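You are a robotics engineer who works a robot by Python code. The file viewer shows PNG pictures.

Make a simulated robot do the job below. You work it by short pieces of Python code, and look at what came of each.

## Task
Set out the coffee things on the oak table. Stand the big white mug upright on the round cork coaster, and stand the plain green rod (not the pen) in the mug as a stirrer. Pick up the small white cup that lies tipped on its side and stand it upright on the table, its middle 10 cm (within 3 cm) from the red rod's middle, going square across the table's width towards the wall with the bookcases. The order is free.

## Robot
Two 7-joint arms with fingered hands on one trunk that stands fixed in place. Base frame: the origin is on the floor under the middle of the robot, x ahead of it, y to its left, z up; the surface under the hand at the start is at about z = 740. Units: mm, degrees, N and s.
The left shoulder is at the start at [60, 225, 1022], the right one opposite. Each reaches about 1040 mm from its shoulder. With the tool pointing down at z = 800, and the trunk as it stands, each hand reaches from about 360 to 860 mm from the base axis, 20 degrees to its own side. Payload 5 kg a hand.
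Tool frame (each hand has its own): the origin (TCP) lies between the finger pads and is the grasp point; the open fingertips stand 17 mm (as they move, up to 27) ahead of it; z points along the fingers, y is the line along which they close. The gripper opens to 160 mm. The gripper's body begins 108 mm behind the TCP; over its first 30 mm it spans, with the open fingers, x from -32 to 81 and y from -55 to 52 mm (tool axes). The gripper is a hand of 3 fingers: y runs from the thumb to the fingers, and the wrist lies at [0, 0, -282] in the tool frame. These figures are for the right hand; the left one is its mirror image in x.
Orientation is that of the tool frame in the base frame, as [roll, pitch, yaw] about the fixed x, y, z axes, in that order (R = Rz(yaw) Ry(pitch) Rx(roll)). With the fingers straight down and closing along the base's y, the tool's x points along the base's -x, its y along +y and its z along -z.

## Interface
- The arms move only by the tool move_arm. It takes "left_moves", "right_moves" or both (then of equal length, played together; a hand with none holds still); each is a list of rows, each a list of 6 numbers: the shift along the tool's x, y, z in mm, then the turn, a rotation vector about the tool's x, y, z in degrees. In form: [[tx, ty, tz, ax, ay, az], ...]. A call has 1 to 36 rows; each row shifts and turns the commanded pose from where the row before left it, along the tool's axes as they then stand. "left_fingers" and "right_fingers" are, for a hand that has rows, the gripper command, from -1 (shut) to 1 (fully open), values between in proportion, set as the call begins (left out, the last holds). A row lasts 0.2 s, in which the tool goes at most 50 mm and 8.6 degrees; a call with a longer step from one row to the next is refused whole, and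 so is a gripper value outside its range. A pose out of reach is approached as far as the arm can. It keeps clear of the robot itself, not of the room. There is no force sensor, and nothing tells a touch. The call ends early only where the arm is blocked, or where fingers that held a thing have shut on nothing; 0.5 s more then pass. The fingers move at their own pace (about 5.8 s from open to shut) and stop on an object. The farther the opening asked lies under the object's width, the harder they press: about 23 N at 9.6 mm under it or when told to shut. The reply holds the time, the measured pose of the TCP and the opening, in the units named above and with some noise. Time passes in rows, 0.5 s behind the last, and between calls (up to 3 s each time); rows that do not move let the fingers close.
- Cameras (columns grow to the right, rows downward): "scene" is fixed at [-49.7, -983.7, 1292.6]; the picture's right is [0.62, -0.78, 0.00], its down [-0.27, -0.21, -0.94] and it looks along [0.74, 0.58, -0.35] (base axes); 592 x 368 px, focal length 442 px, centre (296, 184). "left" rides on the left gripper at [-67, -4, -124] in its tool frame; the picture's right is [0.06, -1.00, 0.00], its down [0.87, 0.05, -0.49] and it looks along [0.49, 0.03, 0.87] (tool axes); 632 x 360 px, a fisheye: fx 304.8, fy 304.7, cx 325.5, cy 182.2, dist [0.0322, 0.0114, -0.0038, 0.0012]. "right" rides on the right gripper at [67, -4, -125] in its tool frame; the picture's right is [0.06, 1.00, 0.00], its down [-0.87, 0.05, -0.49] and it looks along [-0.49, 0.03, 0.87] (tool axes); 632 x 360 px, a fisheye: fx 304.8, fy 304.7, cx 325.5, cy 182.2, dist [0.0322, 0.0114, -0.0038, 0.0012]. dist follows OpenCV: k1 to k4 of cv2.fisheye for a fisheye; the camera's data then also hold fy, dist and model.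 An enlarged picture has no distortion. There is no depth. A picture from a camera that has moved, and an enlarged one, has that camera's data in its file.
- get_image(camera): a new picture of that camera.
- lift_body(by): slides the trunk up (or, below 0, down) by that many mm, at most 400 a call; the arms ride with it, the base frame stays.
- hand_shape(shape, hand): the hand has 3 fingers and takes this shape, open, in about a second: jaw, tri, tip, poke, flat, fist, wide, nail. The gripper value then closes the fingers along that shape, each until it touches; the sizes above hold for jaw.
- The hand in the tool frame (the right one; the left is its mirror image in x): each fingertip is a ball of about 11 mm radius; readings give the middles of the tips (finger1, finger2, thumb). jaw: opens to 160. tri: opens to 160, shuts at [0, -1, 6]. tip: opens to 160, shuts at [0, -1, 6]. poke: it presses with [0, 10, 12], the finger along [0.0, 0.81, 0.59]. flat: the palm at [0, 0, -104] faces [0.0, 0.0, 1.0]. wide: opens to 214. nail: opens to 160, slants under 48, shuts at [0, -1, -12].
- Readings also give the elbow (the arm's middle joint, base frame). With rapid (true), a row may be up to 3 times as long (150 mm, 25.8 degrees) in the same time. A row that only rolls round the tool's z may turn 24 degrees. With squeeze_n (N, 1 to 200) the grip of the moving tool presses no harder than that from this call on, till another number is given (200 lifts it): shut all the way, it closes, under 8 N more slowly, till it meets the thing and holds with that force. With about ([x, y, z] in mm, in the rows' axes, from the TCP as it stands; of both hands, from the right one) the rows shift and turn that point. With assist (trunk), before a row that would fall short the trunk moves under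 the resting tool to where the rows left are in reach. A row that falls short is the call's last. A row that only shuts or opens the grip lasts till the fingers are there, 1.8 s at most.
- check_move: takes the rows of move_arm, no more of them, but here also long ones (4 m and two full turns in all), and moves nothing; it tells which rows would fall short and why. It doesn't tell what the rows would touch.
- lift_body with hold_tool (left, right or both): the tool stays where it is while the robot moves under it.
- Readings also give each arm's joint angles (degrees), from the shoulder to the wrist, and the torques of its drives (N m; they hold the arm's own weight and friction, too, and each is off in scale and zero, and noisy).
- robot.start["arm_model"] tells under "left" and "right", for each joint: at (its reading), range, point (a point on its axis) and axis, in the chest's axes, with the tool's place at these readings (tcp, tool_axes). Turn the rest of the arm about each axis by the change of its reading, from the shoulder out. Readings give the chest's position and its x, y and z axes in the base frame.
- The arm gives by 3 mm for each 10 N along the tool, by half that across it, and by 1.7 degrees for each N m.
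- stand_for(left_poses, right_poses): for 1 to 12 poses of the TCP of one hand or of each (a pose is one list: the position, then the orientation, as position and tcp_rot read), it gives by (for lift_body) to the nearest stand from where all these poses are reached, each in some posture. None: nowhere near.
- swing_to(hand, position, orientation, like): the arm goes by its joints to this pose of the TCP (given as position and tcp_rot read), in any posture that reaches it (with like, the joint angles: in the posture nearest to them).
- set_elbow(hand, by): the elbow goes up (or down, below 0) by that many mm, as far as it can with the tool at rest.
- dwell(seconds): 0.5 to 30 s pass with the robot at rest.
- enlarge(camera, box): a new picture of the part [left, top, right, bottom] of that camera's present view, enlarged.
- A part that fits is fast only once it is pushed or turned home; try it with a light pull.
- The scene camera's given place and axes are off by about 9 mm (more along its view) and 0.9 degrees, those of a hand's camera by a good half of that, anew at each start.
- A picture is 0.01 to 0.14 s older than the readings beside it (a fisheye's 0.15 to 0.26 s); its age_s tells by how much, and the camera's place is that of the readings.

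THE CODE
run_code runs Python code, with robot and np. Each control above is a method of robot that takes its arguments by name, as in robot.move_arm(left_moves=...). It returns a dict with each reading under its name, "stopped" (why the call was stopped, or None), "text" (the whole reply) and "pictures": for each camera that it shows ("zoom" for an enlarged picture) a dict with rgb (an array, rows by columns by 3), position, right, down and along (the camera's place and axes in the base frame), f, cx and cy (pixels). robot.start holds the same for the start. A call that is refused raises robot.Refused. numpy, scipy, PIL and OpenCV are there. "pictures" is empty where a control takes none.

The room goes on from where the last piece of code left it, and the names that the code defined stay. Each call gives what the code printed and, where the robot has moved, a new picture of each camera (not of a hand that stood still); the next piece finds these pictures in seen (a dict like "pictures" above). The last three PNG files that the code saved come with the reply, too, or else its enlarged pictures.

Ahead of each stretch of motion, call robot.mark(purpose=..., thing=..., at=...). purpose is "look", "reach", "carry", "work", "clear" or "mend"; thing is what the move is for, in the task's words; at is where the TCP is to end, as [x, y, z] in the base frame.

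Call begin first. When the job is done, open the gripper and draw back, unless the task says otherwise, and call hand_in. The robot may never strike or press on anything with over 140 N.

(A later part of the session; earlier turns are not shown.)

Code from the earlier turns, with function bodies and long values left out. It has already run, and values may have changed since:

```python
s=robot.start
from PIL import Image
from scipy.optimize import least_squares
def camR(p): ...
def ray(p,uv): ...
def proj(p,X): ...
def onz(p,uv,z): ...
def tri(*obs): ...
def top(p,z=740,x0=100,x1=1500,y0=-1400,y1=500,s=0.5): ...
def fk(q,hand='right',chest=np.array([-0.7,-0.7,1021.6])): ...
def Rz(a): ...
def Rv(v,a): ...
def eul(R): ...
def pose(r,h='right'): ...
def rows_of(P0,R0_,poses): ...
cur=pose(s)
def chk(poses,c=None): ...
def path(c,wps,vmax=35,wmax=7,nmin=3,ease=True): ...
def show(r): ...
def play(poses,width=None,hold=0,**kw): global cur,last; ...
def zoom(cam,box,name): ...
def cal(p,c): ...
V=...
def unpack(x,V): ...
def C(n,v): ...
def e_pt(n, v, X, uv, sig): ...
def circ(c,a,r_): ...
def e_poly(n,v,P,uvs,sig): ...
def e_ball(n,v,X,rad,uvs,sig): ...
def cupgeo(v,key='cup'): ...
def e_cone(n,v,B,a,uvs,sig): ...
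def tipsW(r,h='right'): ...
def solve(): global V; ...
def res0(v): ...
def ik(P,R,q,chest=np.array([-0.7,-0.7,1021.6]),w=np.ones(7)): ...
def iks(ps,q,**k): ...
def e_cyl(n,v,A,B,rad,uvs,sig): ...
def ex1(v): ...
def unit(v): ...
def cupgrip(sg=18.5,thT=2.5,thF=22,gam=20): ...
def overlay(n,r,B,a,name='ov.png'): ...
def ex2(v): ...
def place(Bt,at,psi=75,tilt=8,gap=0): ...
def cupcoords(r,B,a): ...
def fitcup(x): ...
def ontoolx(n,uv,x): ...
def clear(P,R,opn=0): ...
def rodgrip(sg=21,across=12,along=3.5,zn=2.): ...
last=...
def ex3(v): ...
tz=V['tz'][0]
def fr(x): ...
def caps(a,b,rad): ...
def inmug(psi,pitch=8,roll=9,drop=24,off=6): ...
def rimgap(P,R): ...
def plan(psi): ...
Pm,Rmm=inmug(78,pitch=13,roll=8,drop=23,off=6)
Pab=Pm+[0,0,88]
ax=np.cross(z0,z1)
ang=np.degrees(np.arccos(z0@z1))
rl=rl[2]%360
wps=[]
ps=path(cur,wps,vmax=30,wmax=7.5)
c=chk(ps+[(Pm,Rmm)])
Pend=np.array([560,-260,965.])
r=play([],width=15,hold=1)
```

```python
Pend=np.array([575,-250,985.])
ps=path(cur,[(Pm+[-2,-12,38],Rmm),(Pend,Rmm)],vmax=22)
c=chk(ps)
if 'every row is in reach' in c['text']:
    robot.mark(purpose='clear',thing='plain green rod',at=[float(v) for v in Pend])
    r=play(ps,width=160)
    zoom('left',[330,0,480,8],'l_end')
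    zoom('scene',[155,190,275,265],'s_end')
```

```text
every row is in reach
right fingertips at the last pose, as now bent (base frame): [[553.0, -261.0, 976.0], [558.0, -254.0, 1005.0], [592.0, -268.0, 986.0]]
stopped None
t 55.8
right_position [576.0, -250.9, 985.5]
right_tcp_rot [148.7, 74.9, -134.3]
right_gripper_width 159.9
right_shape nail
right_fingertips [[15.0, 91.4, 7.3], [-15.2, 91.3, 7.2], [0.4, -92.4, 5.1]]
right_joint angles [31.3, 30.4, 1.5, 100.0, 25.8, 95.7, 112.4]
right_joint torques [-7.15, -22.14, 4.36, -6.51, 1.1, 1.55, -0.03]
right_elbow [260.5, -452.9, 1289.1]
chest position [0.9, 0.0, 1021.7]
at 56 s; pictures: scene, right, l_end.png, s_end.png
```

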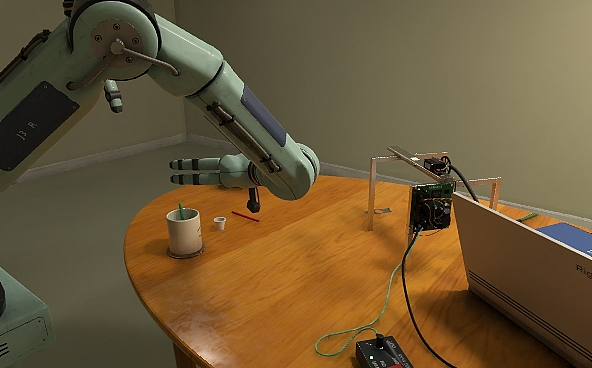

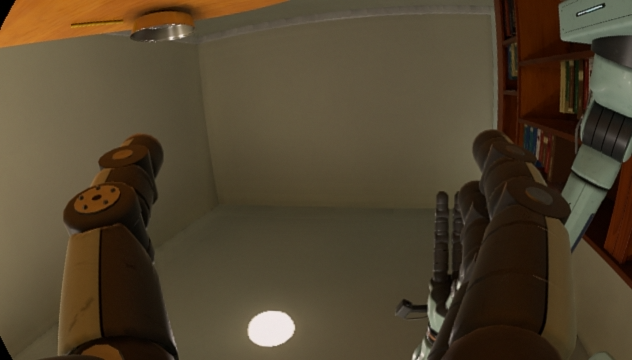

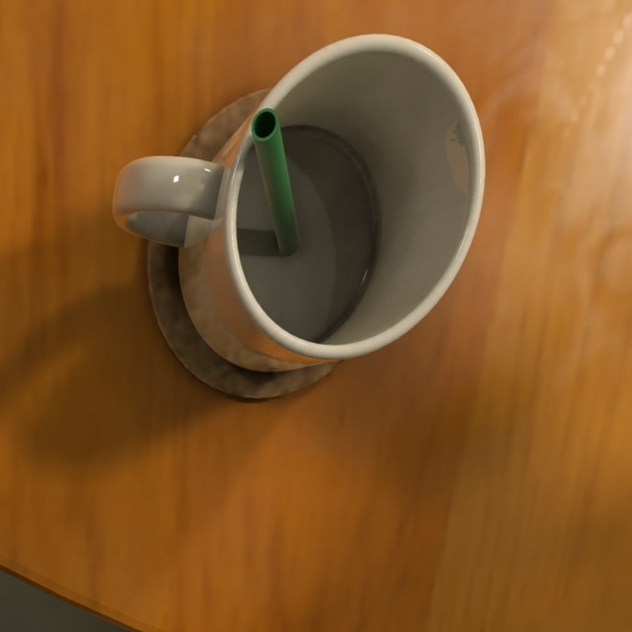

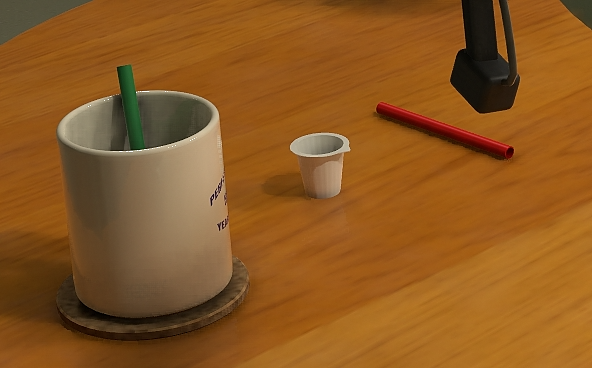

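```python
pe=C('s_end',V)
cup=onz(pe,[(319,144.5)],tz+29.8)[0]; red=onz(pe,[(379,108),(509,152.5)],tz+3.9)
print('cup',cup,'red',red,'offset',cup[:2]-red.mean(0)[:2])
print('mug',onz(pe,[(138,122)],840)[0],'coaster',V['co'][:2])
ps_=cal(s['pictures']['scene'],V['cs']); pr_=cal(s['pictures']['right'],V['cr'])
E_=np.vstack([onz(ps_,np.array([(248,495),(270,430),(330,388),(400,364),(600,349),(720,355),(1050,421),(1150,447),(275,585),(340,672)])/2,tz),
 onz(pr_,np.array([(30,153),(150,72),(300,24),(450,13),(600,24),(750,56),(900,118),(1050,228),(1130,330)])/2,tz)])[:,:2]
def fe(x):
    q=(E_-x[:2])@Rz(x[4])[:2,:2]; return (np.hypot(q[:,0]/x[2],q[:,1]/x[3])-1)*600
o=least_squares(fe,[860,-580,530,830,0]); print('table centre, half width, half length, yaw',o.x,np.abs(o.fun).max())
a0=s['pictures']['scene']['rgb']; a1=robot.get_image(camera='scene')['pictures']['scene']['rgb']
Image.fromarray(np.vstack([a0,a1])).save('cmp.png')
```

```text
cup [714.3 -91.3 768.7] red [[ 814.1  -35.2  742.8]
 [ 814.5 -147.8  742.8]] offset [-100.     0.2]
mug [ 571.8 -117.4  840. ] coaster [ 571.8 -117. ]
table centre, half width, half length, yaw [ 863.8 -573.9  539.8  858.    -0.2] 7.827395344944232
at 56 s; pictures: cmp.png
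```

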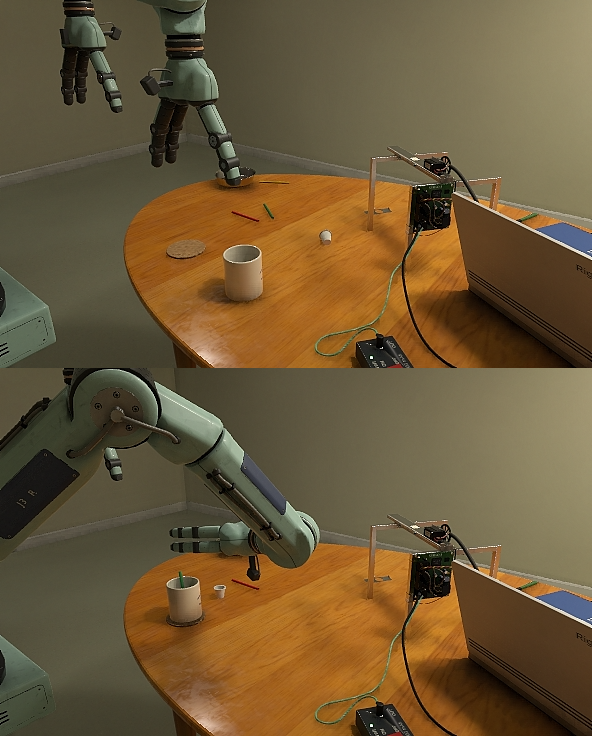

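Request:
hand_in()

```text
Handed in.
```

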